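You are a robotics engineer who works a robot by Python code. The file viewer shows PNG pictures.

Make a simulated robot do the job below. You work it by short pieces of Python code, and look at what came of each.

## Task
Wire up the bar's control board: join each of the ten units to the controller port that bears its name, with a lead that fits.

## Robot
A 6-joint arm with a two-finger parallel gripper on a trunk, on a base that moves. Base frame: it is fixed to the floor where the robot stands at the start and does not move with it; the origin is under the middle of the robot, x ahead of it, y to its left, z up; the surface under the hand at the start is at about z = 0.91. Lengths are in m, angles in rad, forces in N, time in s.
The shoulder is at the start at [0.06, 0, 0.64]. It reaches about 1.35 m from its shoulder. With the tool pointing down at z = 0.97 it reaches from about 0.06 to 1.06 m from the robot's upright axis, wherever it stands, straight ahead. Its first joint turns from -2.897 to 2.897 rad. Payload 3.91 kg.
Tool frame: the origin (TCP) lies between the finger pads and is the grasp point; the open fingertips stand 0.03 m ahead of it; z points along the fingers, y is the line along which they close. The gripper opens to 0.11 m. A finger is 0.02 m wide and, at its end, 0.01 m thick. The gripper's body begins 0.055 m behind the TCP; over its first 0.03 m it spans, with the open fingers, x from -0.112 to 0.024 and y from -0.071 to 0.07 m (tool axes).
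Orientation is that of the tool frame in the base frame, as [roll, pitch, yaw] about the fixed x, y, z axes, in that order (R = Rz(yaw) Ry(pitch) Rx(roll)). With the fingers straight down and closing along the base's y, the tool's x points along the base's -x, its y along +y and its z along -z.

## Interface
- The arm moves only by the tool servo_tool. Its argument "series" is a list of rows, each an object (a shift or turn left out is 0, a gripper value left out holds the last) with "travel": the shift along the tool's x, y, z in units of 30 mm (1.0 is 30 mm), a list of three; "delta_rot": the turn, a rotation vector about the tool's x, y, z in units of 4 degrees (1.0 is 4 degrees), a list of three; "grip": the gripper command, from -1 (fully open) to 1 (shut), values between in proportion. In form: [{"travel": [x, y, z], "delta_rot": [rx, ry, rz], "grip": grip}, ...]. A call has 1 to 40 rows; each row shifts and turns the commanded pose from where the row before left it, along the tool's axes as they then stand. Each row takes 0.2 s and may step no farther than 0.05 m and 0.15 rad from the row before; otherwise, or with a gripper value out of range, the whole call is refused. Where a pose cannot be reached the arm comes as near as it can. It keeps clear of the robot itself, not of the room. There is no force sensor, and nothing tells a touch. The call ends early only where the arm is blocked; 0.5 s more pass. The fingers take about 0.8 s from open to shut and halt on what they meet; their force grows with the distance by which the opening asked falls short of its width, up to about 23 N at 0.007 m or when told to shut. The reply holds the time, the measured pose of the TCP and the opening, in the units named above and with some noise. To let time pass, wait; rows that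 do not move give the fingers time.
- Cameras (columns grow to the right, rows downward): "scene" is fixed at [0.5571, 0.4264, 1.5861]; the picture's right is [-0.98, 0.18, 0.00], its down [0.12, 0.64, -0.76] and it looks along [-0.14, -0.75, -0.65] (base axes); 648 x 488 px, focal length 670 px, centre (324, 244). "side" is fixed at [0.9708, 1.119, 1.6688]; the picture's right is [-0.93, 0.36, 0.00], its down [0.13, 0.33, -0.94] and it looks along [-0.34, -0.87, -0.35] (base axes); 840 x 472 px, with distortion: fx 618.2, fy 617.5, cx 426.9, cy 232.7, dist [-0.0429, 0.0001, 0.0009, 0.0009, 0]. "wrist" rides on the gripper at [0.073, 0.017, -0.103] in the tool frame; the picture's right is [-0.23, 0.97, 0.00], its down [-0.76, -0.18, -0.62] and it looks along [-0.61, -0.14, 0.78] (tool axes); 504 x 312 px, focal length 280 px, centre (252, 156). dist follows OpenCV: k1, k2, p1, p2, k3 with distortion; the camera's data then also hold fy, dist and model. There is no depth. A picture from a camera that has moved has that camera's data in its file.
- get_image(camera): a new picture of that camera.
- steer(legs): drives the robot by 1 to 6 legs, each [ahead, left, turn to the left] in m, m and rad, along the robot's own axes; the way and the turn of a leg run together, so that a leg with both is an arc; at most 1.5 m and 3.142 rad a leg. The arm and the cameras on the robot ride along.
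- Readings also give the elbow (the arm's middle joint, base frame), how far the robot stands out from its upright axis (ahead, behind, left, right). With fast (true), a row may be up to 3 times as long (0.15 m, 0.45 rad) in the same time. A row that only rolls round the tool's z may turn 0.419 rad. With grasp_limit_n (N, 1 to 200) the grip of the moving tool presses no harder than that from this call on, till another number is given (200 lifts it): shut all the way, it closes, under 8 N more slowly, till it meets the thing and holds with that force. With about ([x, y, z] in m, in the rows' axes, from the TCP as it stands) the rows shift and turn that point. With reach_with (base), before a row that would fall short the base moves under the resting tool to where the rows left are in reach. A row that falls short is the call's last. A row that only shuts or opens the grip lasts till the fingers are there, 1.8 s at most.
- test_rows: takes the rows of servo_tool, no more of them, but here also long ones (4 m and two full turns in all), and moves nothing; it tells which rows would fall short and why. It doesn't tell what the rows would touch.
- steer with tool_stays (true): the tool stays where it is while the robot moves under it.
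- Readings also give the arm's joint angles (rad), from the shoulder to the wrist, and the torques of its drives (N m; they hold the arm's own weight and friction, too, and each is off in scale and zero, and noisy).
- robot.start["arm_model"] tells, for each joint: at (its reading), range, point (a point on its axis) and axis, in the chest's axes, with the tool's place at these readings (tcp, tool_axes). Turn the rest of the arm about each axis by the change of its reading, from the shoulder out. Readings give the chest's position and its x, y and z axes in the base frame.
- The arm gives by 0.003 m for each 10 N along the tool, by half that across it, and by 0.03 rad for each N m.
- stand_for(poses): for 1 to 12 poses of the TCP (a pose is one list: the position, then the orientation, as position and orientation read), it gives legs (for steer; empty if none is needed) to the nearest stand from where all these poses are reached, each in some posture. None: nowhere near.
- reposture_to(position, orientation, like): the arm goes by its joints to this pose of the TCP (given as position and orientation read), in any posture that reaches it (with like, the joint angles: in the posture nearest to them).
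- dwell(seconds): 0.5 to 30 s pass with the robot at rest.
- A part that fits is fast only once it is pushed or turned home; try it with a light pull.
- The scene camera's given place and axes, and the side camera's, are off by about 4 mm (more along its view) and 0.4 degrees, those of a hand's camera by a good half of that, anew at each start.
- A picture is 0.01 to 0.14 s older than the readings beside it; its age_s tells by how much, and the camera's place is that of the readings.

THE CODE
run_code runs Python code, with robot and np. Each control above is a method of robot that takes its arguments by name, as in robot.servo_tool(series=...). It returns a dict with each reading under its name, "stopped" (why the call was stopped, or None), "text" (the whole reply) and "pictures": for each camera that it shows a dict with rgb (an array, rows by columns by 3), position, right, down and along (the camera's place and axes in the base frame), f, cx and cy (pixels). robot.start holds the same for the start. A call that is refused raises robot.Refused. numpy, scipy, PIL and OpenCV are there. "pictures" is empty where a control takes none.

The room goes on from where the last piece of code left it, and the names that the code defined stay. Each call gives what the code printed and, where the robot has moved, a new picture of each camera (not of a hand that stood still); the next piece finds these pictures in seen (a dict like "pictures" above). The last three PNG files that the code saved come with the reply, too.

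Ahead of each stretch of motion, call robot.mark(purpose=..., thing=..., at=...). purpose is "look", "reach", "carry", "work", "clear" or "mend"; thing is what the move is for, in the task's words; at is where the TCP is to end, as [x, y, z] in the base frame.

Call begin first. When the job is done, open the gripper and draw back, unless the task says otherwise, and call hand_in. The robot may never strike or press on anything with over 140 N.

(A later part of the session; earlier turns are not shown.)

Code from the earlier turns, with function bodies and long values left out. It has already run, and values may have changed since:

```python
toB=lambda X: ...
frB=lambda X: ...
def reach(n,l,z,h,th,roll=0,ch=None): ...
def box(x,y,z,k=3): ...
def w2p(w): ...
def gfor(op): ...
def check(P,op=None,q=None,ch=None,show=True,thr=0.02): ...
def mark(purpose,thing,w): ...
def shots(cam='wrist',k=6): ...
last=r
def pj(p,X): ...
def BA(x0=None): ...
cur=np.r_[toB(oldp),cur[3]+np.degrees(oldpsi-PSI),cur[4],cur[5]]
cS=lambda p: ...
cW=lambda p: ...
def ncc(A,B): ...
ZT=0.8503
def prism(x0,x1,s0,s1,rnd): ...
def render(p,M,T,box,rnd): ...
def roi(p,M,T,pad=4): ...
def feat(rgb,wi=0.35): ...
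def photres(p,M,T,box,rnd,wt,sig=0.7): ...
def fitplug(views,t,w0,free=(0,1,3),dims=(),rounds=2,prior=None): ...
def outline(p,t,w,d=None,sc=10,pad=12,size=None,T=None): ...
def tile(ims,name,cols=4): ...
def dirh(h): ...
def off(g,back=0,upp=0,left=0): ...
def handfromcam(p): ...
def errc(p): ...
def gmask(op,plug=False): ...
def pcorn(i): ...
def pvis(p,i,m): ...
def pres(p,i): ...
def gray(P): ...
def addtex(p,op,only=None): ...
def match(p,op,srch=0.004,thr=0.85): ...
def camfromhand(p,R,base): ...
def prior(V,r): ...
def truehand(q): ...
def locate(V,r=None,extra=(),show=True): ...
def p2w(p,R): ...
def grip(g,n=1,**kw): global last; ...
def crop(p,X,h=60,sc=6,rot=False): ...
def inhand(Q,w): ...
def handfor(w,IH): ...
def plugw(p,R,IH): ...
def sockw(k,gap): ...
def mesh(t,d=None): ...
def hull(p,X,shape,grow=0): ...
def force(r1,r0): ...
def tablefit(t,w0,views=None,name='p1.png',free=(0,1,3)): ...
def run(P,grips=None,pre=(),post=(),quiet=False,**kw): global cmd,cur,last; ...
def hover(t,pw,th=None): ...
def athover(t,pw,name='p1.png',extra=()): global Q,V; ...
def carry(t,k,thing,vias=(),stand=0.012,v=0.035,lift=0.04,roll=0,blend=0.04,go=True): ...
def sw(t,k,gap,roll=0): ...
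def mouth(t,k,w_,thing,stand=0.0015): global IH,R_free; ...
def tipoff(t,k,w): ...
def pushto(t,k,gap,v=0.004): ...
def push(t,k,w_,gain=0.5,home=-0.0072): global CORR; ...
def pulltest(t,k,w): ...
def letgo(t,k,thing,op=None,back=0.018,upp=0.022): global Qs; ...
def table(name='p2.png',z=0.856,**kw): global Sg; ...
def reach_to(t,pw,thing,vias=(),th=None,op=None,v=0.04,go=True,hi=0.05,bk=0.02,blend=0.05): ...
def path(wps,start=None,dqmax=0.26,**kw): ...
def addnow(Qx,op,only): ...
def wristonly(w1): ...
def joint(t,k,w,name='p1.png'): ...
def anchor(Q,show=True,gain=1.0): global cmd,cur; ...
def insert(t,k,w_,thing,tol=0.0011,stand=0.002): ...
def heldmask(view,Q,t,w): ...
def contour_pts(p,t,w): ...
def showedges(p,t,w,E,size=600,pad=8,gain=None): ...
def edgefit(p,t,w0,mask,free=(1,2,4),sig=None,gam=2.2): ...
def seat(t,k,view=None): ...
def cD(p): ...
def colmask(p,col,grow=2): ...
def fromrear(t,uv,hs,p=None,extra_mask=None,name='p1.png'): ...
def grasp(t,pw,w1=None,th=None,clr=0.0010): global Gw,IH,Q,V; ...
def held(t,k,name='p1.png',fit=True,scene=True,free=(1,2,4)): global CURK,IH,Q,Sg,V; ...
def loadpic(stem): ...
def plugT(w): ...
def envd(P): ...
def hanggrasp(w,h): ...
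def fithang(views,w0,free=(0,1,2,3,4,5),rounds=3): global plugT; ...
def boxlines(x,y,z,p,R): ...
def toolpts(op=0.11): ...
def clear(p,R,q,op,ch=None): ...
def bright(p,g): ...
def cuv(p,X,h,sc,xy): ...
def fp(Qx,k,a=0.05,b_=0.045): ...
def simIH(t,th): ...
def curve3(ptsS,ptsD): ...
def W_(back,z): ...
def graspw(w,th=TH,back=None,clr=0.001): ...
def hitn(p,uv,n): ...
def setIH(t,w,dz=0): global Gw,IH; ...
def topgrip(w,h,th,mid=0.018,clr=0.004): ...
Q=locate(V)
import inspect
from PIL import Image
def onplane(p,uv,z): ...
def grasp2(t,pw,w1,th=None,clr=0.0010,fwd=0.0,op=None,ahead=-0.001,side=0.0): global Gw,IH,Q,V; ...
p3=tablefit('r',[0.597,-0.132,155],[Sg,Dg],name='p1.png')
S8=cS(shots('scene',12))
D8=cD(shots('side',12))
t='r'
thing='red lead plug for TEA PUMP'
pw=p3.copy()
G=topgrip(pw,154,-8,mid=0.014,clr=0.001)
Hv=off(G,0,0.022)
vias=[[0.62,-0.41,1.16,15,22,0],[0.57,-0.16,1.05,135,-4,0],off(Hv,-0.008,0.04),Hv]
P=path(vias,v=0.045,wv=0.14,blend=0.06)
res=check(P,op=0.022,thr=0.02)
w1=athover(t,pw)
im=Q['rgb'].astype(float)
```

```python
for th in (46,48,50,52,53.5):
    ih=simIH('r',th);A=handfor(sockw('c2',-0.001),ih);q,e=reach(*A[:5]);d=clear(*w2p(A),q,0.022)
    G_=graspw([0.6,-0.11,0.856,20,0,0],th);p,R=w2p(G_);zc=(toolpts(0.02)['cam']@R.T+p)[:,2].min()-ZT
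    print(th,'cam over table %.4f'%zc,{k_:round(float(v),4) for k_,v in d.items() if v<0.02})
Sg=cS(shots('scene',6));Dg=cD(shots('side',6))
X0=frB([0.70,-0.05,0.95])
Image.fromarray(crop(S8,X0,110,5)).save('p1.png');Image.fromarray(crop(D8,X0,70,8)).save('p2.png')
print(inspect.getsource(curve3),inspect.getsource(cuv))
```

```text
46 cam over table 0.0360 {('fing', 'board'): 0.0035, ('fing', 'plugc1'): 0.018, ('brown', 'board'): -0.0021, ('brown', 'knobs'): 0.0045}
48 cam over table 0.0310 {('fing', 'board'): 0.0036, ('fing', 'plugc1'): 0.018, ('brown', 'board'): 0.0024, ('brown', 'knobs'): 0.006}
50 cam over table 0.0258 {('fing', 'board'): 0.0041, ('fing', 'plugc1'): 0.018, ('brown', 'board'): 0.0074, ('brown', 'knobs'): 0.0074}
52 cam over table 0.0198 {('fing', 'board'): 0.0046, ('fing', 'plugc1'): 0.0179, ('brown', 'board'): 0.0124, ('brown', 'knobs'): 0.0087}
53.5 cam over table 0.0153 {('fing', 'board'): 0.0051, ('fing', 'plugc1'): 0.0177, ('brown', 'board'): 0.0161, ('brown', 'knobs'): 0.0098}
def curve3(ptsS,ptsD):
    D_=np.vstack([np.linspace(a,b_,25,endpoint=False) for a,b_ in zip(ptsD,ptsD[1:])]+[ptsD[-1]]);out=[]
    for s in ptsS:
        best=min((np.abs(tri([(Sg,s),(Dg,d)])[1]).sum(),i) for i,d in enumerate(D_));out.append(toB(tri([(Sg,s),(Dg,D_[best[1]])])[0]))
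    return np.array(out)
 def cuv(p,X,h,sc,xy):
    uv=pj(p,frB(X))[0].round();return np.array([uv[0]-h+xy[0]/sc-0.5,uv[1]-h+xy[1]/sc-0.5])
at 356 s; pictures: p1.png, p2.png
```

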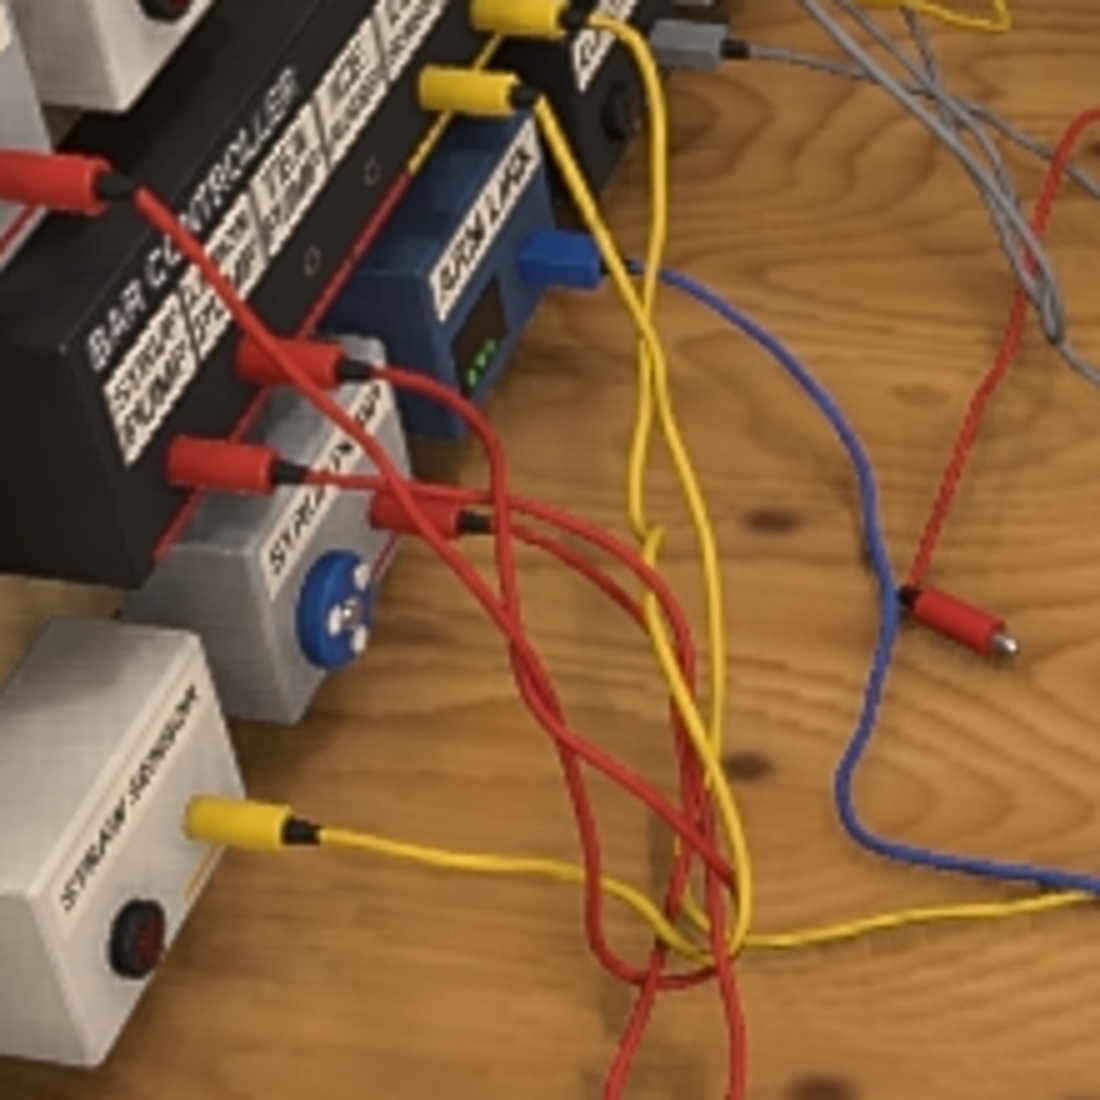

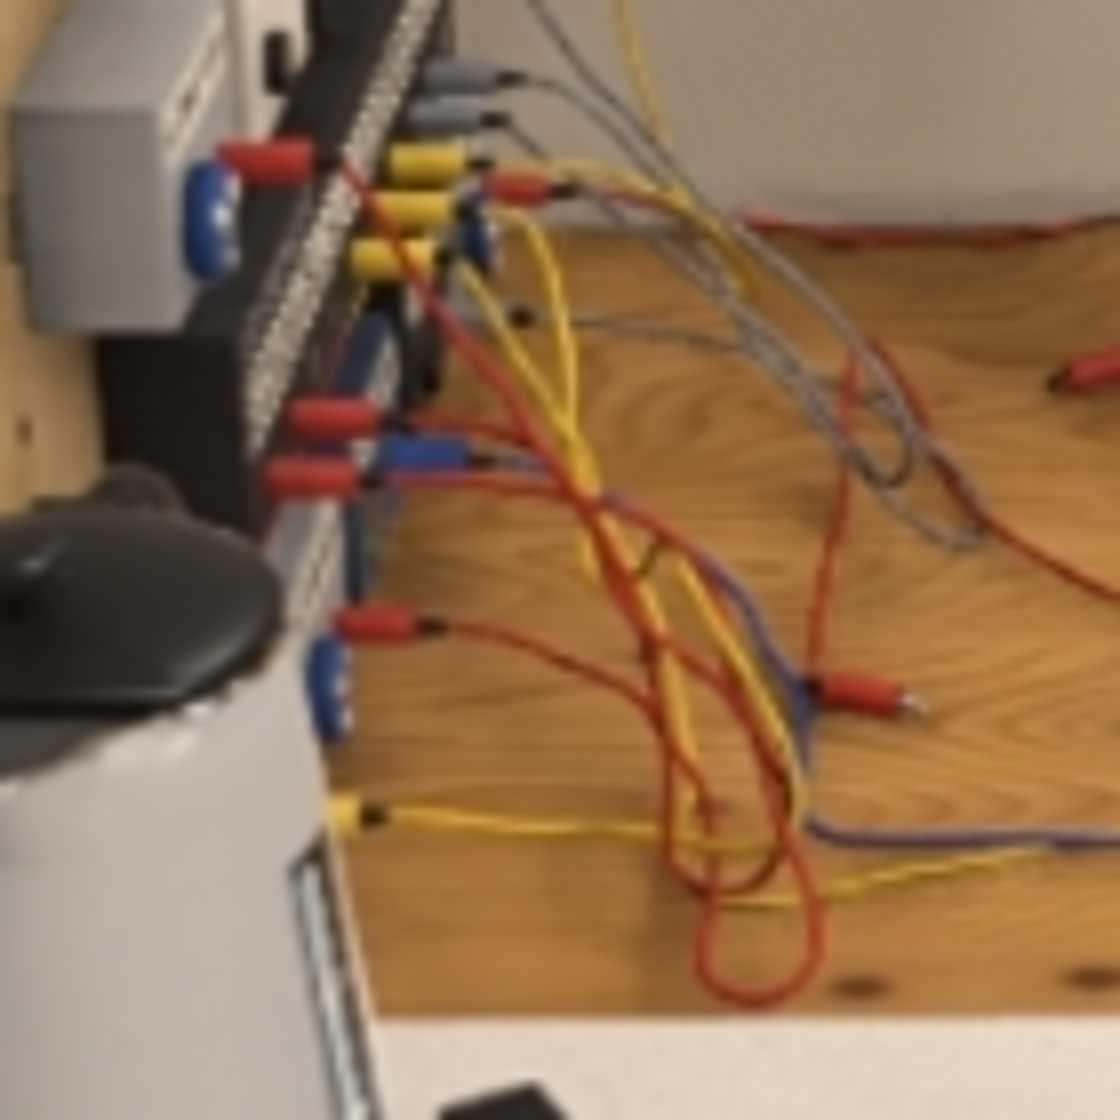

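```python
X0b=[0.70,-0.05,0.95]
cs=lambda L:[cuv(S8,X0b,110,5,x) for x in L];cd_=lambda L:[cuv(D8,X0b,70,8,x) for x in L]
CAB={}
CAB['c0']=curve3(cs([(305,478),(380,483),(450,492),(540,510),(620,548),(675,610),(688,700),(710,820),(720,950),(738,1050)]),cd_([(385,480),(480,482),(570,492),(660,527),(710,575),(745,660),(765,760),(800,850),(815,930),(800,980)]))
CAB['t0']=curve3(cs([(135,192),(250,325),(380,462),(490,600),(545,715),(640,795),(730,880)]),cd_([(340,162),(420,290),(520,420),(600,530),(650,630),(720,680),(770,770),(780,850)]))
CAB['c1']=curve3(cs([(372,372),(440,392),(495,445),(503,560),(530,680),(575,770),(592,900)]),cd_([(410,415),(480,425),(530,445),(590,520),(630,600),(660,700),(670,850)]))
CAB['c4']=curve3(cs([(540,100),(600,240),(655,350),(695,510),(715,620),(712,740)]),cd_([(455,260),(520,360),(585,470),(640,580),(670,680),(690,800)]))
CAB['c5']=curve3(cs([(590,20),(640,45),(655,150),(650,300),(635,450),(640,530)]),cd_([(500,212),(540,235),(565,330),(570,440),(585,560),(600,590)]))
CAB['c5b']=curve3(cs([(655,535),(655,640),(715,770),(745,900)]),cd_([(660,545),(690,580),(750,680),(795,790),(800,830)]))
for k_,v in CAB.items():print(k_,v.round(3).tolist())
def dense(C):return np.vstack([np.linspace(a,b_,8,endpoint=False) for a,b_ in zip(C,C[1:])]+[C[-1:]])
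def cabclear(P,op=0.02,show=True,C=None):
    C=C or CAB;tp=toolpts(op);out={}
    for i,w in enumerate(P):
        p,R=w2p(w)
        for k_,v in tp.items():
            X=toB(v@R.T+p)
            for c,pts in C.items():
                d=np.linalg.norm(X[:,None]-dense(pts)[None],axis=2).min()
                if d<out.get((k_,c),(0.03,))[0]:out[k_,c]=(round(float(d),3),i)
    if show:print(out)
    return out
for th in(-8,0,5,10):
    print(th,end=' ');cabclear([topgrip(w1,154,th,mid=0.0125,clr=0.001)])
```

```text
c0 [[0.752, -0.021, 0.995], [0.733, -0.025, 0.992], [0.714, -0.028, 0.989], [0.691, -0.032, 0.983], [0.669, -0.031, 0.974], [0.652, -0.022, 0.961], [0.642, 0.002, 0.953], [0.633, 0.019, 0.926], [0.622, 0.051, 0.911], [0.615, 0.064, 0.888]]
t0 [[0.752, 0.019, 1.119], [0.733, 0.016, 1.079], [0.707, 0.016, 1.039], [0.682, 0.022, 1.001], [0.666, 0.035, 0.975], [0.643, 0.039, 0.954], [0.63, 0.021, 0.904]]
c1 [[0.749, -0.063, 0.998], [0.729, -0.061, 0.996], [0.708, -0.045, 0.993], [0.688, 0.0, 0.994], [0.672, 0.028, 0.98], [0.664, 0.029, 0.949], [0.661, 0.042, 0.913]]
c4 [[0.754, -0.207, 0.991], [0.727, -0.175, 0.964], [0.708, -0.159, 0.936], [0.684, -0.117, 0.91], [0.674, -0.095, 0.886], [0.666, -0.063, 0.867]]
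c5 [[0.744, -0.234, 1.002], [0.735, -0.244, 0.989], [0.72, -0.21, 0.974], [0.713, -0.172, 0.945], [0.704, -0.125, 0.924], [0.696, -0.1, 0.916]]
c5b [[0.671, -0.058, 0.953], [0.654, -0.011, 0.961], [0.635, 0.008, 0.933], [0.622, 0.031, 0.909]]
-8 {}
0 {}
5 {('cam', 'c5'): (0.027, 0)}
10 {('cam', 'c4'): (0.021, 0), ('cam', 'c5'): (0.014, 0)}
at 356 s; pictures: none, as the robot has not moved
```

```python
def ihtop(w,G):
    p,R=w2p(G);o,Rp=plugT(w);return (R.T@(o-p),R.T@Rp)
wp=w1.copy();wp[2]=ZT+0.006;wp[3]=154
G=topgrip(wp,154,4,mid=0.0125,clr=0.001);ih=ihtop(wp,G)
print(G,ih[0]);print(handfor(np.r_[wp[:4],10,0],ih))
def plugmid(c,h,pitch,mid=0.0125):
    d=dirh(h)*np.cos(np.radians(pitch))+np.array([0,0,np.sin(np.radians(pitch))]);return np.r_[np.array(c)+d*mid,h,pitch,0]
c0_=wp[:3]-0.0125*dirh(154);c1_=np.array([0.585,-0.125,ZT+0.0108])
def turnpath(ih,G):
    W=[off(G,0,0.012)]
    for f,h,pi,z in[(0.3,125,10,0.024),(0.6,85,18,0.026),(0.9,45,18,0.024),(1,20,18,0.019)]:
        c=c0_+(c1_-c0_)*f;c[2]=ZT+z;W.append(handfor(plugmid(c,h,pi),ih))
    W.append(handfor(plugmid(c1_,20,18),ih));return W
W=turnpath(ih,G);print(np.array(W).round(3))
P=path(W,start=G,v=0.02,wv=0.14,blend=0.01);res=check(P,op=0.012,thr=0.02);cabclear(P)
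P0=path([off(G,0,0.010),G],v=0.012,blend=0.005);check(P0,thr=0.002);cabclear(P0)
```

```text
[  0.6096  -0.1373   0.8819 154.       4.       0.    ] [-0.0128 -0.      0.0266]
[  0.6134  -0.1391   0.879  154.      14.       0.    ]
[[  0.61   -0.137   0.894 154.      4.      0.   ]
 [  0.605  -0.138   0.899 125.     14.      0.   ]
 [  0.593  -0.139   0.9    85.     22.      0.   ]
 [  0.58   -0.133   0.898  45.     22.      0.   ]
 [  0.576  -0.128   0.893  20.     22.      0.   ]
 [  0.576  -0.128   0.885  20.     22.      0.   ]]
rows 20 jmargin 0.03 dq 0.18 q [ 0.74 -0.15  0.    2.1   0.31  0.92 -0.88] {('fing', 'table'): (0.003, 19)}
{}
rows 5 jmargin 0.03 dq 0.07 q [ 0.65  0.03  0.    1.9   0.01  1.29 -2.97] {('fing', 'table'): (0.001, 4)}
{('cam', 'c5'): (0.03, 4)}
at 356 s; pictures: none, as the robot has not moved
```

```python
anchor(Q,False)
wp[3]=153.5;G=topgrip(w1,153.5,4,mid=0.0125,clr=0.001);wp[:3]=(w1[:3]-0.0125*dirh(w1[3]))+0.0125*dirh(153.5);wp[2]=ZT+0.006
P0=path([off(G,0,0.010),G],v=0.012,blend=0.005);check(P0,thr=0.002)
run(P0,post=[{},{'grip':1.0}]);ih=ihtop(wp,cur)
V=shots();Q=locate(V);tile([outline(Q,t,wp,size=560,pad=40)[::-1,::-1]],'p1.png',1)
```

```text
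rows 5 jmargin 0.04 dq 0.07 q [ 0.65  0.03  0.    1.9   0.01  1.29 -2.96] {('fing', 'table'): (0.001, 4)}
t 357.6 cur [  0.6097  -0.1371   0.8819 153.5      4.       0.    ] err mm [ 1.4 -1.5  0.3] deg [-0.03  0.02 -0.14] op 0.0119
locate: no features
at 358 s; pictures: scene, wrist, side, p1.png
```

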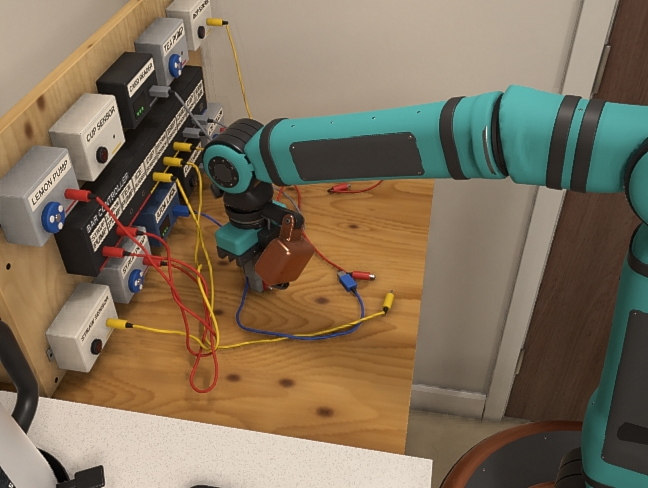

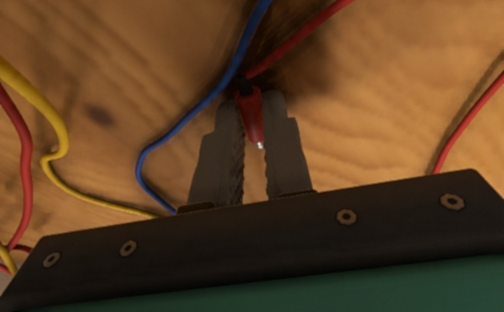

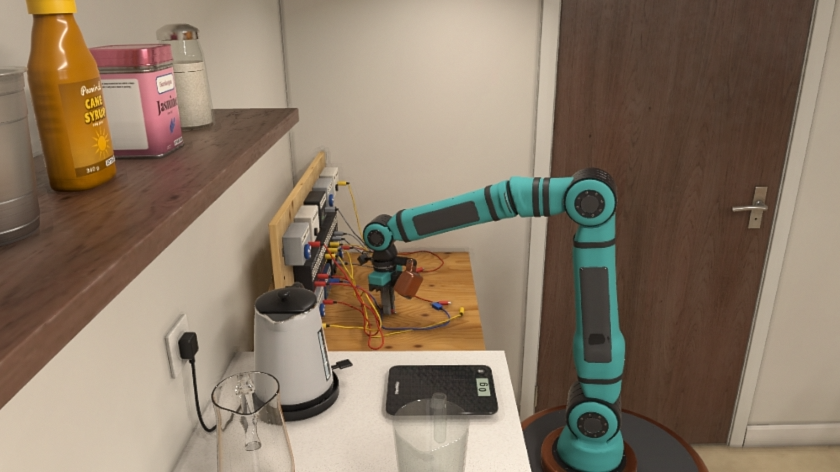

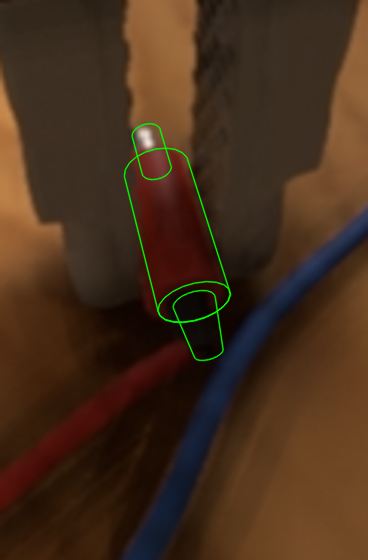

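```python
X1b=[0.68,-0.30,0.98]
Image.fromarray(crop(S8,frB(X1b),100,5.5) if False else crop(S8,frB(X1b),100,5)).save('p1.png');Image.fromarray(crop(D8,frB(X1b),60,9)).save('p2.png')
```

```text
at 358 s; pictures: p1.png, p2.png
```

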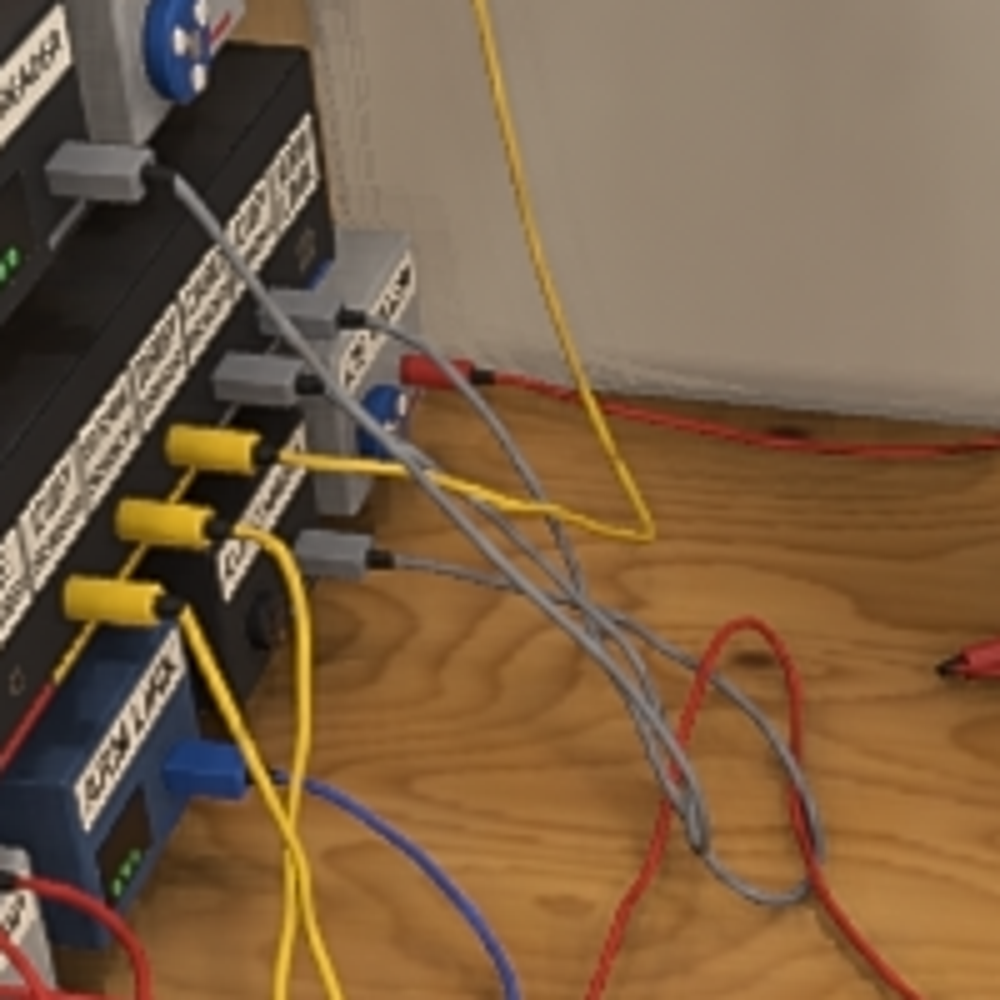

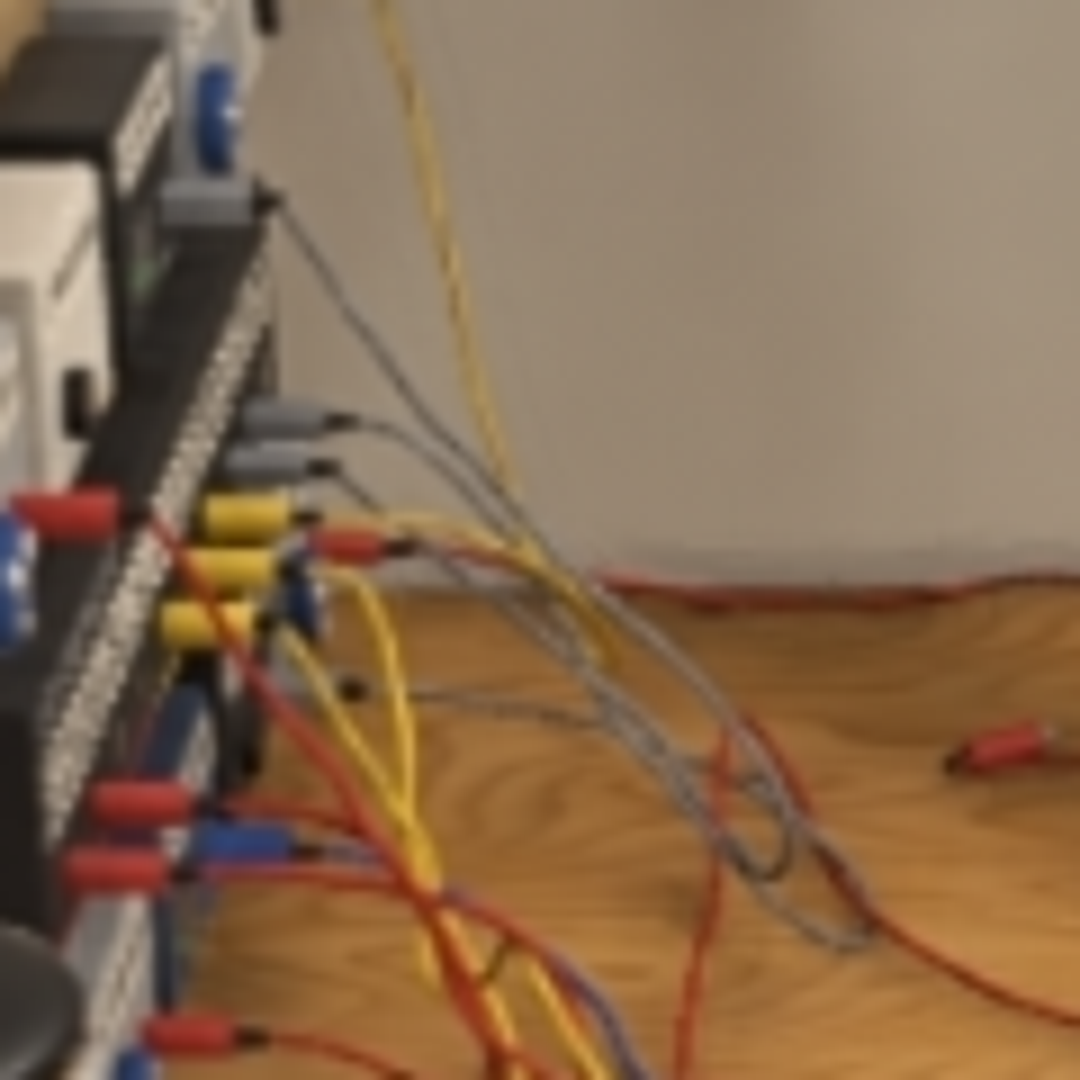

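```python
cs=lambda L:[cuv(S8,X1b,100,5,x) for x in L];cd_=lambda L:[cuv(D8,X1b,60,9,x) for x in L]
CAB['t2']=curve3(cs([(175,180),(260,295),(340,395),(430,490),(520,585),(600,655),(660,730),(700,810)]),cd_([(278,205),(350,315),(420,405),(520,520),(600,600),(680,670),(750,750),(788,830),(770,875)]))
CAB['c7']=curve3(cs([(325,385),(420,460),(520,545),(600,620),(650,690),(690,810)]),cd_([(338,472),(420,550),(520,610),(600,690),(660,760),(730,850),(755,878)]))
CAB['c8']=curve3(cs([(368,320),(430,350),(490,420),(545,505),(580,590),(630,710),(680,815),(730,880),(790,900)]),cd_([(360,422),(420,445),(500,530),(570,640),(630,740),(700,820),(770,895),(850,945)]))
CAB['c6']=curve3(cs([(280,458),(400,470),(480,495),(560,515),(645,535)]),cd_([(320,516),(420,520),(500,545),(570,600),(612,662)]))
CAB['t4']=curve3(cs([(480,5),(520,190),(570,350),(650,520)]),cd_([(380,0),(440,220),(490,420),(540,560),(612,662)]))
for k_ in['t2','c7','c8','c6','t4']:print(k_,CAB[k_].round(3).tolist())
_tp0=toolpts
def cabclear(P,op=0.02,show=True,C=None):
    C=C or CAB;tp=dict(toolpts(op));out={}
    tp['arm']=np.linspace([0.02,0.005,-0.15],[0.085,0.02,-0.125],8)
    for i,w in enumerate(P):
        p,R=w2p(w)
        for k_,v in tp.items():
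            X=toB(v@R.T+p)
            for c,pts in C.items():
                d=np.linalg.norm(X[:,None]-dense(pts)[None],axis=2).min()
                if d<out.get((k_,c),(0.035,))[0]:out[k_,c]=(round(float(d),3),i)
    if show:print(out)
    return out
G=cur.copy();W=turnpath(ih,G);P=path(W,v=0.02,wv=0.14,blend=0.01);cabclear(P)
```

```text
t2 [[0.753, -0.25, 1.117], [0.733, -0.252, 1.079], [0.711, -0.249, 1.048], [0.686, -0.252, 1.014], [0.659, -0.249, 0.984], [0.634, -0.249, 0.959], [0.614, -0.242, 0.937], [0.6, -0.236, 0.91]]
c7 [[0.753, -0.341, 0.992], [0.728, -0.355, 0.957], [0.689, -0.339, 0.937], [0.664, -0.344, 0.904], [0.644, -0.335, 0.882], [0.617, -0.281, 0.873]]
c8 [[0.75, -0.381, 0.995], [0.729, -0.383, 0.985], [0.708, -0.377, 0.962], [0.688, -0.369, 0.934], [0.671, -0.348, 0.913], [0.644, -0.31, 0.892], [0.617, -0.27, 0.88], [0.596, -0.252, 0.869], [0.58, -0.269, 0.849]]
c6 [[0.75, -0.288, 0.997], [0.714, -0.301, 0.988], [0.693, -0.315, 0.972], [0.679, -0.357, 0.939], [0.671, -0.433, 0.882]]
t4 [[0.74, -0.503, 1.059], [0.724, -0.481, 0.997], [0.708, -0.477, 0.932], [0.674, -0.452, 0.876]]
{('cam', 'c5'): (0.033, 2), ('cam', 't2'): (0.003, 3), ('arm', 't2'): (0.017, 4), ('body', 'c4'): (0.034, 4)}
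at 358 s; pictures: none, as the robot has not moved
```

```python
c1_=np.array([0.583,-0.125,ZT+0.0108])
W=[off(G,0,0.015)]
for c,h,pi in[([0.578,-0.128,ZT+0.045],140,0),([0.570,-0.130,ZT+0.045],105,10),([0.574,-0.130,ZT+0.036],65,18),([0.583,-0.125,ZT+0.022],22,18)]:
    W.append(handfor(plugmid(c,h,pi),ih))
W.append(handfor(plugmid(c1_,20,18),ih))
print(np.array(W).round(3));P=path(W,v=0.025,wv=0.14,blend=0.015);res=check(P,op=0.012,thr=0.02);cabclear(P)
```

```text
[[  0.61   -0.137   0.897 153.5     4.      0.   ]
 [  0.58   -0.129   0.921 140.      4.      0.   ]
 [  0.572  -0.136   0.92  105.     14.      0.   ]
 [  0.57   -0.139   0.91   65.     22.      0.   ]
 [  0.574  -0.129   0.896  22.     22.      0.   ]
 [  0.574  -0.128   0.885  20.     22.      0.   ]]
rows 20 jmargin 0.04 dq 0.15 q [ 0.74 -0.16  0.    2.1   0.31  0.92 -0.88] {('fing', 'table'): (0.003, 19)}
{('cam', 't2'): (0.032, 1)}
at 358 s; pictures: none, as the robot has not moved
```

```python
mark('carry',thing,W[-1]);run(P,post=[{},{'grip':gfor(0.017)}])
V=shots();Q=locate(V);Q['mask']=gmask(last['opening']);Sg=cS(shots('scene',4));Dg=cD(shots('side',4))
pw=np.r_[c1_[:2]+0.0145*dirh(20)[:2],ZT+0.006,20,0,0]
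w1,_,c_=fitplug([Q],t,pw,free=(0,1,3),rounds=3);print(pw,w1,c_)
tile([outline(Q,t,w1,size=560,pad=40)[::-1,::-1],outline(Sg,t,w1,size=560,pad=25)],'p1.png',2)
```

```text
t 362.3 cur [ 0.5737 -0.1284  0.8848 20.     22.      0.    ] err mm [ 0.9 -1.6  1.9] deg [0.2  0.01 0.27] op 0.0179
locate: no features
[ 0.5966 -0.12    0.8563 20.      0.      0.    ] [ 0.5913 -0.1215  0.8563 21.7246  0.      0.    ] 3.7056805235591903
at 362 s; pictures: scene, wrist, side, p1.png
```

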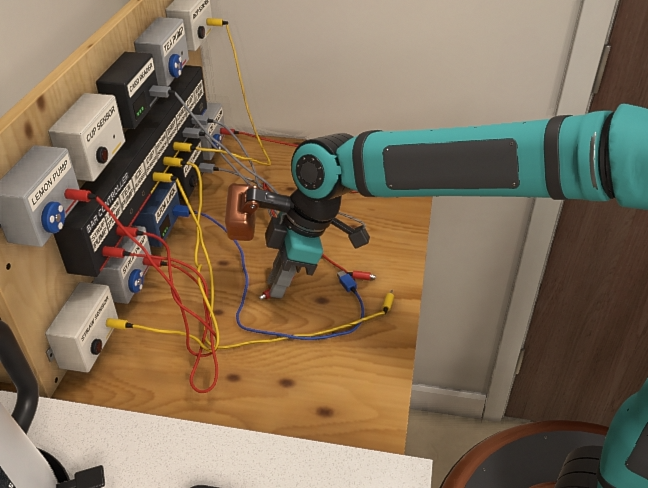

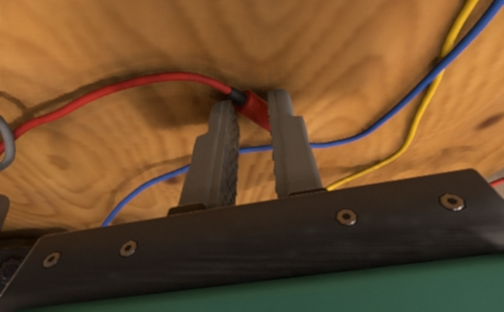

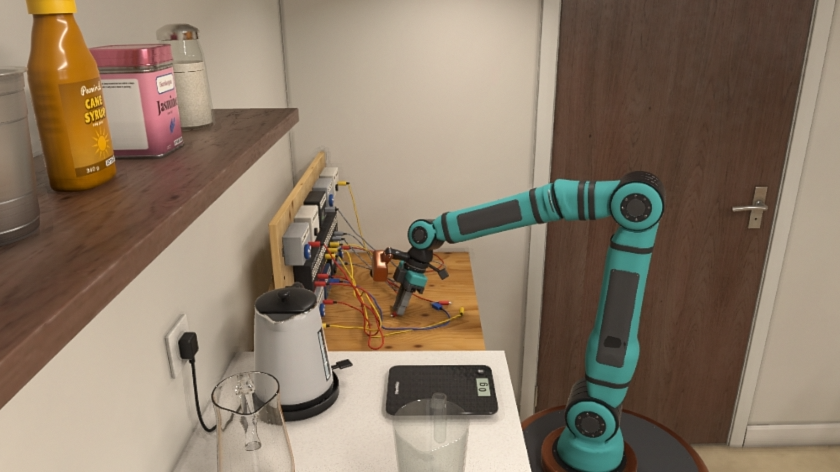

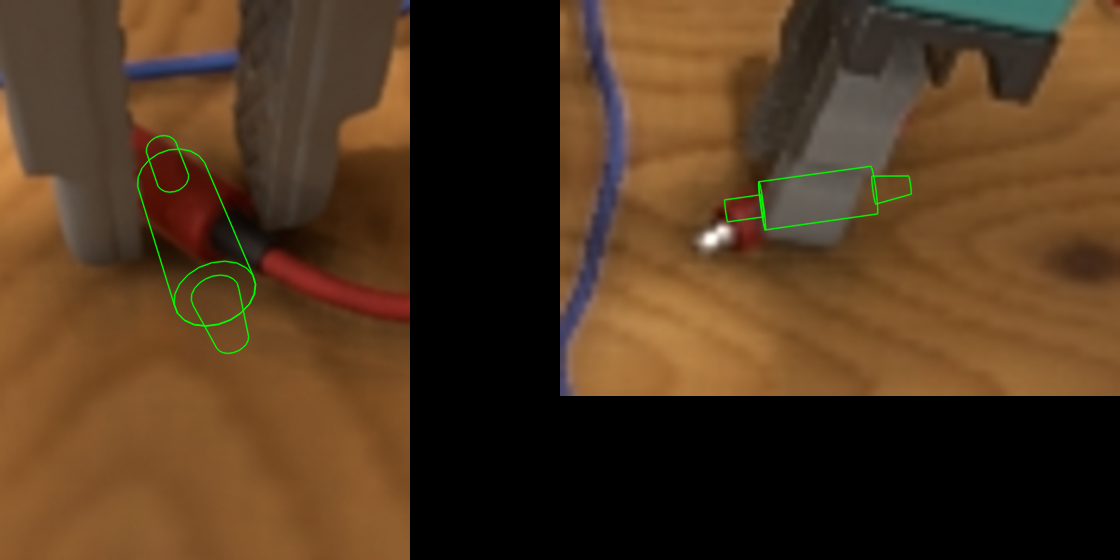

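```python
def fingmask(view,Q,op,grow=1):
    p,R=truehand(Q);sh=view['rgb'].shape[:2];m=np.ones(sh,bool)
    for s in(1,-1):
        y=sorted([s*op/2,s*(op/2+0.0095)]);m&=~hull(view,box((-.0105,.0105),y,(0.012,0.03),2)@R.T+p,sh,grow)
        y=sorted([s*op/2,s*(op/2+0.016)]);m&=~hull(view,box((-.011,.011),y,(-0.055,0.014),2)@R.T+p,sh,grow)
    return m
Sg['mask']=fingmask(Sg,Q,last['opening']);Dg['mask']=fingmask(Dg,Q,last['opening'])
best=[]
for h0 in(42,52):
    w1,_,c_=fitplug([Q,Sg],t,np.array([0.599,-0.112,ZT+0.006,h0,0,0]),free=(0,1,3),rounds=3);print(w1,c_);best.append((c_,w1))
w1=min(best,key=lambda a:a[0])[1]
tile([outline(Q,t,w1,size=560,pad=40)[::-1,::-1],outline(Sg,t,w1,size=560,pad=25),outline(Dg,t,w1,size=560,pad=20)],'p1.png',3)
p,R=truehand(Q);print('hand',p2w(p,R))
for s in(1,-1):
    for x in(0.01,-0.01):
        X=toB(p+R@[x,s*last['opening']/2,0.03]);d=X-w1[:3];print(s,x,X.round(4),'along %.1f left %.1f up %.1f'%(d@dirh(w1[3])*1e3,d@dirh(w1[3]+90)*1e3,(X[2]-ZT)*1e3))
im=Q['rgb'].astype(float)
for u in range(225,20,-15):
    col=im[60:135,u];s=np.clip(col[:,0]-2.3*col[:,1],0,None)**2
    if s.sum()<5:continue
    v=60+(s*np.arange(75)).sum()/s.sum();print(onplane(Q,(u,v),ZT+0.003)[:2].round(3),end=' ')
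```

```text
[ 0.5967 -0.1108  0.8563 50.1885  0.      0.    ] 1.0827699966544664
[ 0.5967 -0.1108  0.8563 50.1573  0.      0.    ] 1.0672301759403509
hand [ 0.5747 -0.13    0.8861 20.2345 22.179   0.214 ]
1 0.01 [ 0.5736 -0.1208  0.8545] along -22.5 left 11.4 up 4.2
1 -0.01 [ 0.5909 -0.1144  0.8621] along -6.5 left 2.1 up 11.8
-1 0.01 [ 0.5797 -0.1376  0.8545] along -31.4 left -4.2 up 4.2
-1 -0.01 [ 0.5971 -0.1312  0.862 ] along -15.4 left -13.4 up 11.7
[ 0.575 -0.141] [ 0.57  -0.148] [ 0.567 -0.155] [ 0.567 -0.162] [ 0.568 -0.169] [ 0.569 -0.176] [ 0.572 -0.183] [ 0.575 -0.191] [ 0.578 -0.198] [ 0.583 -0.207] [ 0.589 -0.215] [ 0.596 -0.225] [ 0.601 -0.234] [ 0.606 -0.244]
at 362 s; pictures: p1.png
```

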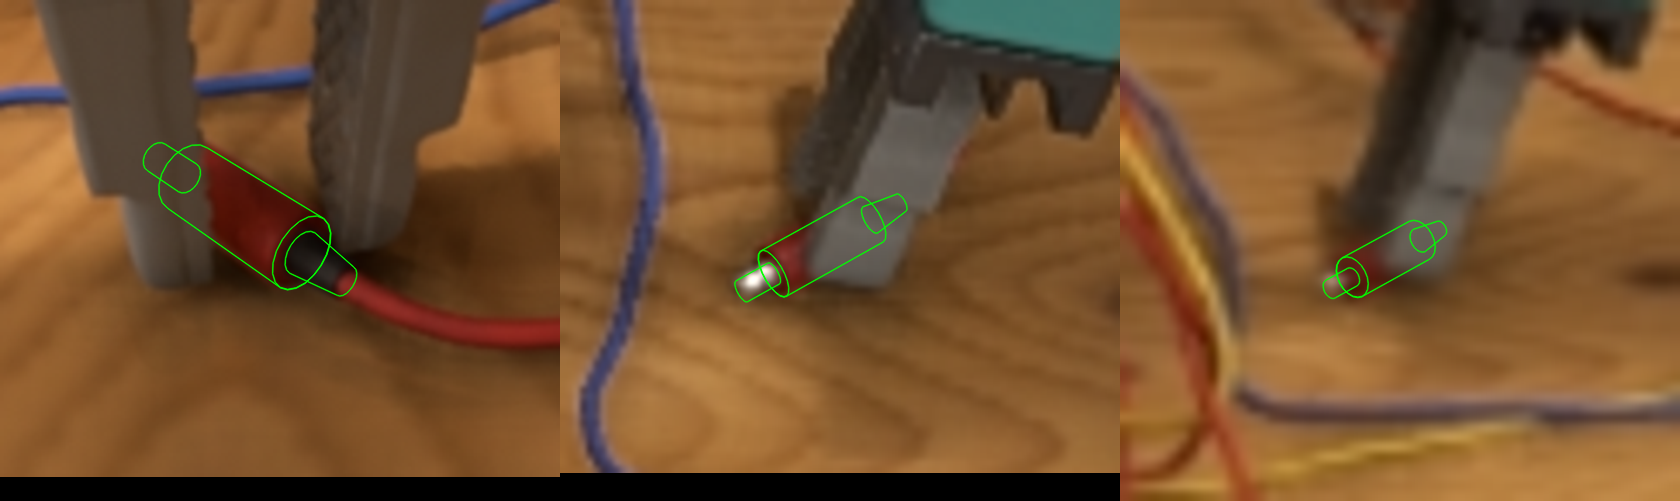

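```python
anchor(Q,False);TH=52.5
cen=w1[:3]-0.02*dirh(w1[3]);wq=np.r_[cen+0.02*dirh(44),44,0,0]
Wa=graspw(wq,22,back=0.0225,clr=0.0035);Wa[3]=44
W=[Wa,graspw(wq,27,back=0.0205,clr=0.0016),graspw(wq,40,back=0.019,clr=0.0016),graspw(wq,TH,back=0.018,clr=0.0012)]
P=path(W,v=0.01,wv=0.10,blend=0.002);res=check(P,op=0.016,thr=0.02);cabclear(P)
for w in P:
    p,R=w2p(w);o=[]
    for s in(1,-1):
        X=toB(p+R@[0.01,s*0.0089,0.03]);d=X-w1[:3];o+=[d@dirh(w1[3])*1e3,d@dirh(w1[3]+90)*1e3]
    print(w[3:5].round(1),np.round(o,1),round((X[2]-ZT)*1e3,1))
```

```text
rows 12 jmargin 0.37 dq 0.12 q [ 0.96 -0.1   0.    2.19  1.05  1.11 -1.89] {('fing', 'table'): (0.0012, 11), ('cam', 'table'): (0.0185, 11)}
{('body', 't2'): (0.034, 11)}
[22.2 22.2] [-22.4  11.2 -30.8  -4.5] 4.1
[26.  22.1] [-22.2  10.9 -29.5  -5.3] 4.0
[31.6 22.1] [-22.   10.4 -27.6  -6.4] 3.9
[37.1 22.1] [-21.7   9.9 -25.8  -7.4] 3.7
[42.6 22. ] [-21.6   9.3 -23.9  -8.4] 3.5
[44.  26.6] [-19.7   8.9 -21.6  -8.8] 1.8
[44.  32.1] [-18.9   8.8 -20.8  -8.9] 1.4
[44.  37.7] [-18.3   8.8 -20.2  -8.9] 1.5
[44.  43.2] [-17.7   8.7 -19.6  -9. ] 1.4
[44.  47.9] [-17.3   8.7 -19.3  -9. ] 1.2
[44. 51.] [-17.1   8.6 -19.   -9.1] 1.2
[44.  52.5] [-17.1   8.6 -19.   -9.1] 1.2
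at 362 s; pictures: none, as the robot has not moved
```

```python
mark('reach',thing,W[-1]);g=[gfor(0.017)]*4+[gfor(0.0136)]*(len(P)-4);run(P,grips=g)
V=shots();Q=locate(V);Q['mask']=gmask(last['opening']);Sg=cS(shots('scene',4));Sg['mask']=fingmask(Sg,Q,last['opening'])
w1,_,c_=fitplug([Q,Sg],t,wq,free=(0,1,3),rounds=3);print(wq,w1,c_)
p,R=truehand(Q)
for s in(1,-1):
    X=toB(p+R@[0.01,s*last['opening']/2,0.03]);d=X-w1[:3];print(s,'along %.1f left %.1f up %.1f'%(d@dirh(w1[3])*1e3,d@dirh(w1[3]+90)*1e3,(X[2]-ZT)*1e3))
tile([outline(Q,t,w1,size=560,pad=40)[::-1,::-1],outline(Sg,t,w1,size=560,pad=25)],'p1.png',2)
```

```text
t 365.3 cur [ 0.5726 -0.137   0.8777 44.     52.5     0.    ] err mm [ 0.2  0.6 -0.4] deg [-0.41  0.34  0.02] op 0.0135
locate: 2 feats, med 0.20 px, shift from readings [-0.1 -0.6 -0. ] [-0.01 -0.05  0.01]
[ 0.5983 -0.1122  0.8563 44.      0.      0.    ] [ 0.602  -0.1079  0.8563 46.1194  0.      0.    ] 3.7857954608539264
1 along -22.3 left 7.7 up 0.7
-1 along -22.8 left -5.8 up 0.7
at 365 s; pictures: scene, wrist, side, p1.png
```

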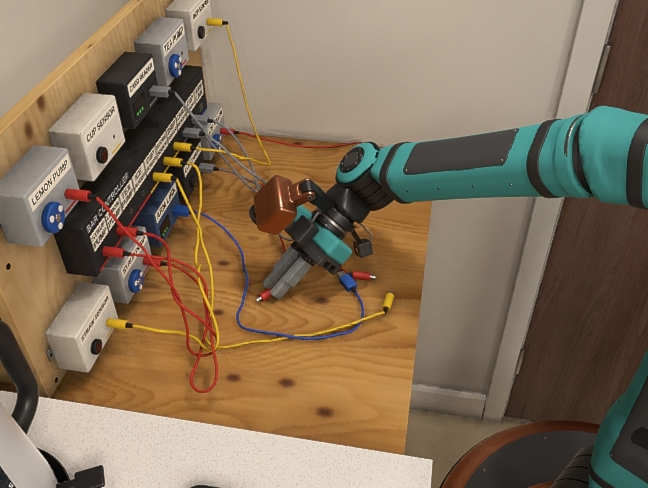

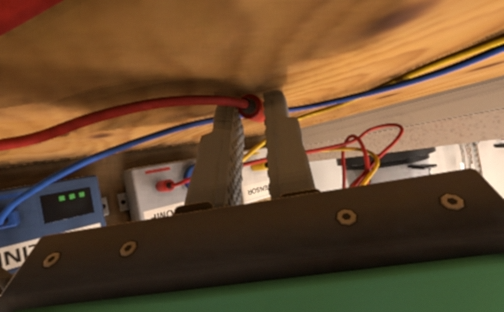

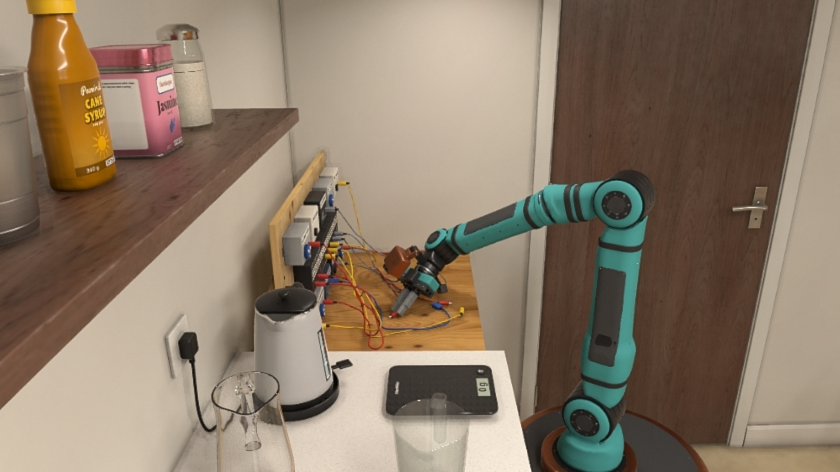

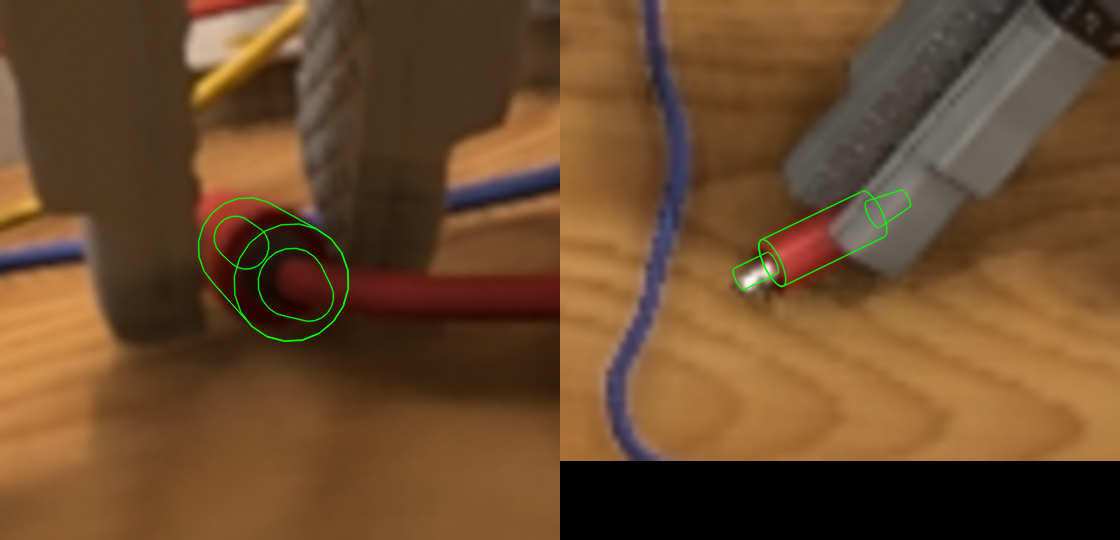

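```python
anchor(Q,False);G=off(cur,-0.004,0.0003,-0.0005);run(path([G],v=0.01),post=[{'grip':1.0}])
V=shots();Q=locate(V);Q['mask']=gmask(last['opening']);Sg=cS(shots('scene',6));Sg['mask']=fingmask(Sg,Q,last['opening'])
w0=w1.copy();w0[3]=cur[3]
w2,_,c_=fitplug([Sg],t,w0,free=(0,1),rounds=3);print(w2,c_)
w3,_,c_=fitplug([Q,Sg],t,w2,free=(0,1,2,3,4),rounds=3);print(w3,c_)
p,R=truehand(Q)
for ww in(w2,w3):
  for s in(1,-1):
    X=toB(p+R@[0.01,s*last['opening']/2,0.03]);d=X-ww[:3];print(s,'along %.1f left %.1f up %.1f'%(d@dirh(ww[3])*1e3,d@dirh(ww[3]+90)*1e3,(X[2]-ZT)*1e3))
tile([outline(Q,t,w3,size=560,pad=40)[::-1,::-1],outline(Sg,t,w3,size=560,pad=25)],'p1.png',2)
```

```text
t 366.4 cur [ 0.5763 -0.1331  0.8777 44.0196 52.021  -0.0163] err mm [-1.  -1.6 -1.1] deg [ 0.03 -0.14  0.01] op 0.0118
locate: 2 feats, med 0.08 px, shift from readings [ 0.1 -0.  -0.2] [ 0.02 -0.01  0.02]
[ 0.606  -0.1041  0.8563 44.0196  0.      0.    ] 3.305161255251251
[ 0.6061 -0.1046  0.8562 43.5915 -3.5808  0.    ] 1.6011762979744868
1 along -25.2 left 5.1 up 0.7
-1 along -25.2 left -6.7 up 0.7
1 along -24.9 left 5.4 up 0.7
-1 along -24.9 left -6.4 up 0.7
at 366 s; pictures: scene, wrist, side, p1.png
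```

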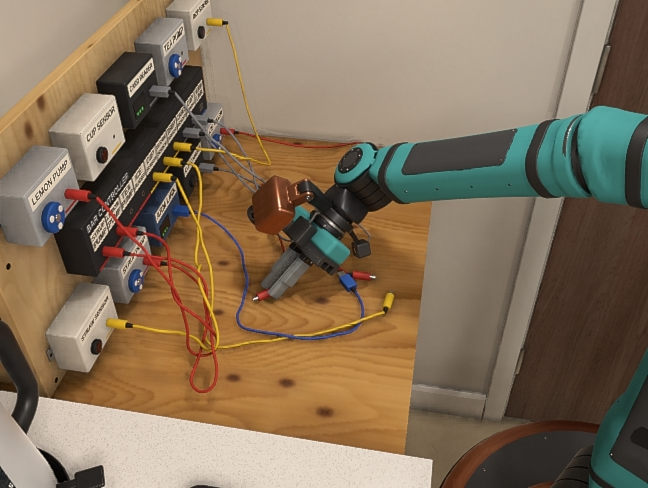

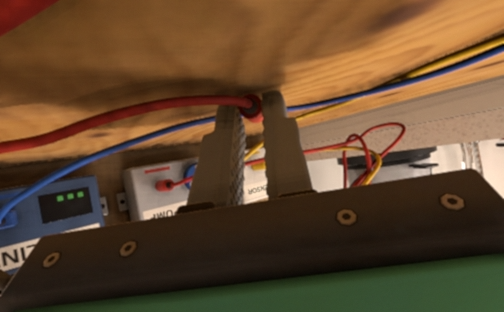

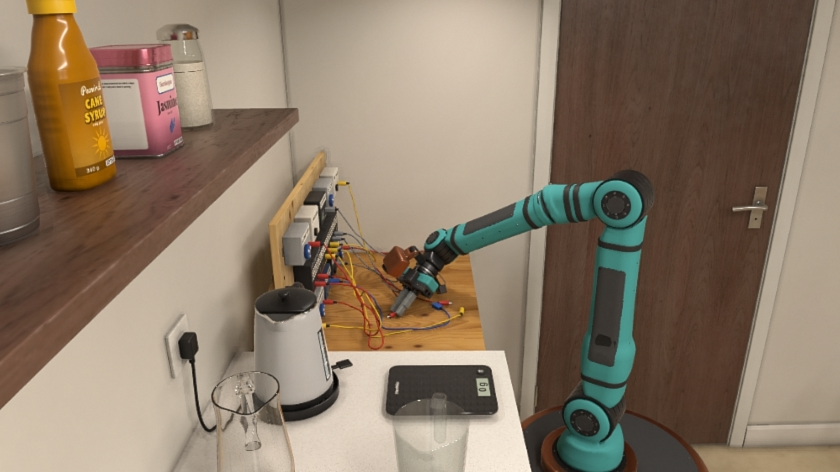

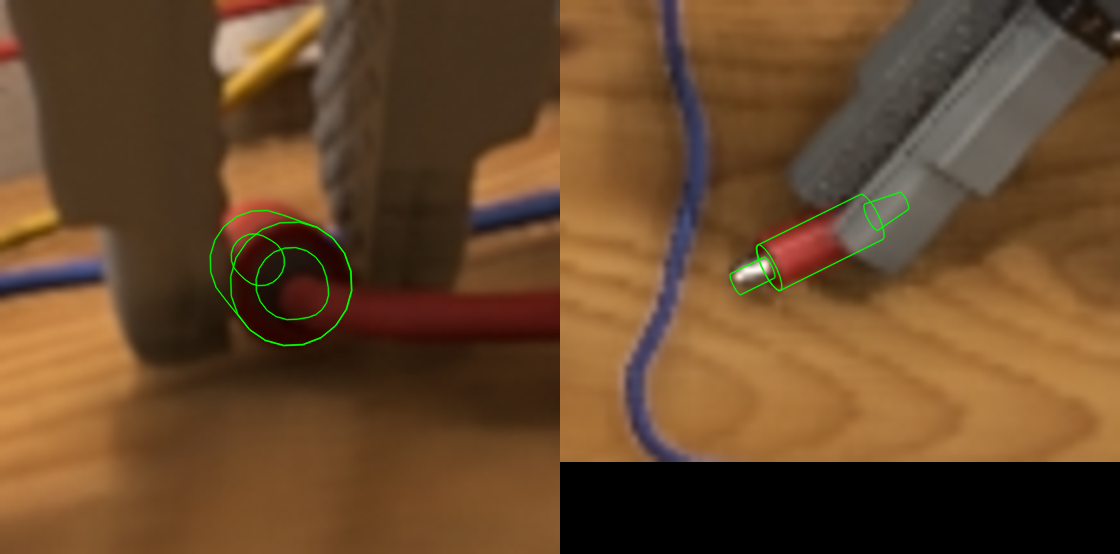

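```python
anchor(Q,False);k='c2';thing='TEA PUMP lead'
setIH(t,np.r_[0.6060,-0.1043,0.8563,44,0,0],dz=-0.0005)
vias=[[0.60,-0.122,1.005,15,cur[4],0]]
P=carry(t,k,thing,vias=vias,lift=0.05,stand=0.012,go=False,blend=0.05);cabclear(P)
carry(t,k,thing,vias=vias,lift=0.05,stand=0.012,blend=0.05,v=0.03)
w_=held(t,k)
```

```text
in hand [-0.0101  0.0006  0.0461] opening 0.0118
rows 11 jmargin 0.39 dq 0.22 q [ 0.62 -0.1   0.    1.93  0.45  0.47 -0.56] {}
{('body', 't2'): (0.033, 0), ('fing', 'c1'): (0.029, 9)}
rows 12 jmargin 0.39 dq 0.19 q [ 0.62 -0.1   0.    1.93  0.45  0.47 -0.56] {('fing', 'table'): (0.0107, 0)}
t 369.3 cur [ 0.7243 -0.1109  1.0165  0.0004 51.8873  0.    ] err mm [-0.7  0.7  1. ] deg [-0.06 -0.31  0.01] op 0.0118
locate: 19 feats, med 0.22 px, shift from readings [-0.5 -1.3 -1. ] [-0.    0.13 -0.11]
shading fit [ 0.    0.34  1.02  0.   -0.33  0.  ] cost 0.76
edge fit    [0.   0.65 1.11 0.   0.06 0.  ] {'front': 6, 'rear': 7, 'rel': 9} 0.34
edge fit    [ 0.    0.12  0.84  0.   -0.94  0.  ] {'front': 7, 'rear': 5, 'rel': 15} 0.39
gap of body 22.3 mm; tip off socket l,z [0.53 0.73] yaw,pitch,roll [ 0.18 -0.02 -0.14] | hand-cmd [-1.4  0.1 -0.4]
at 370 s; pictures: scene, wrist, side, p1.png
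```

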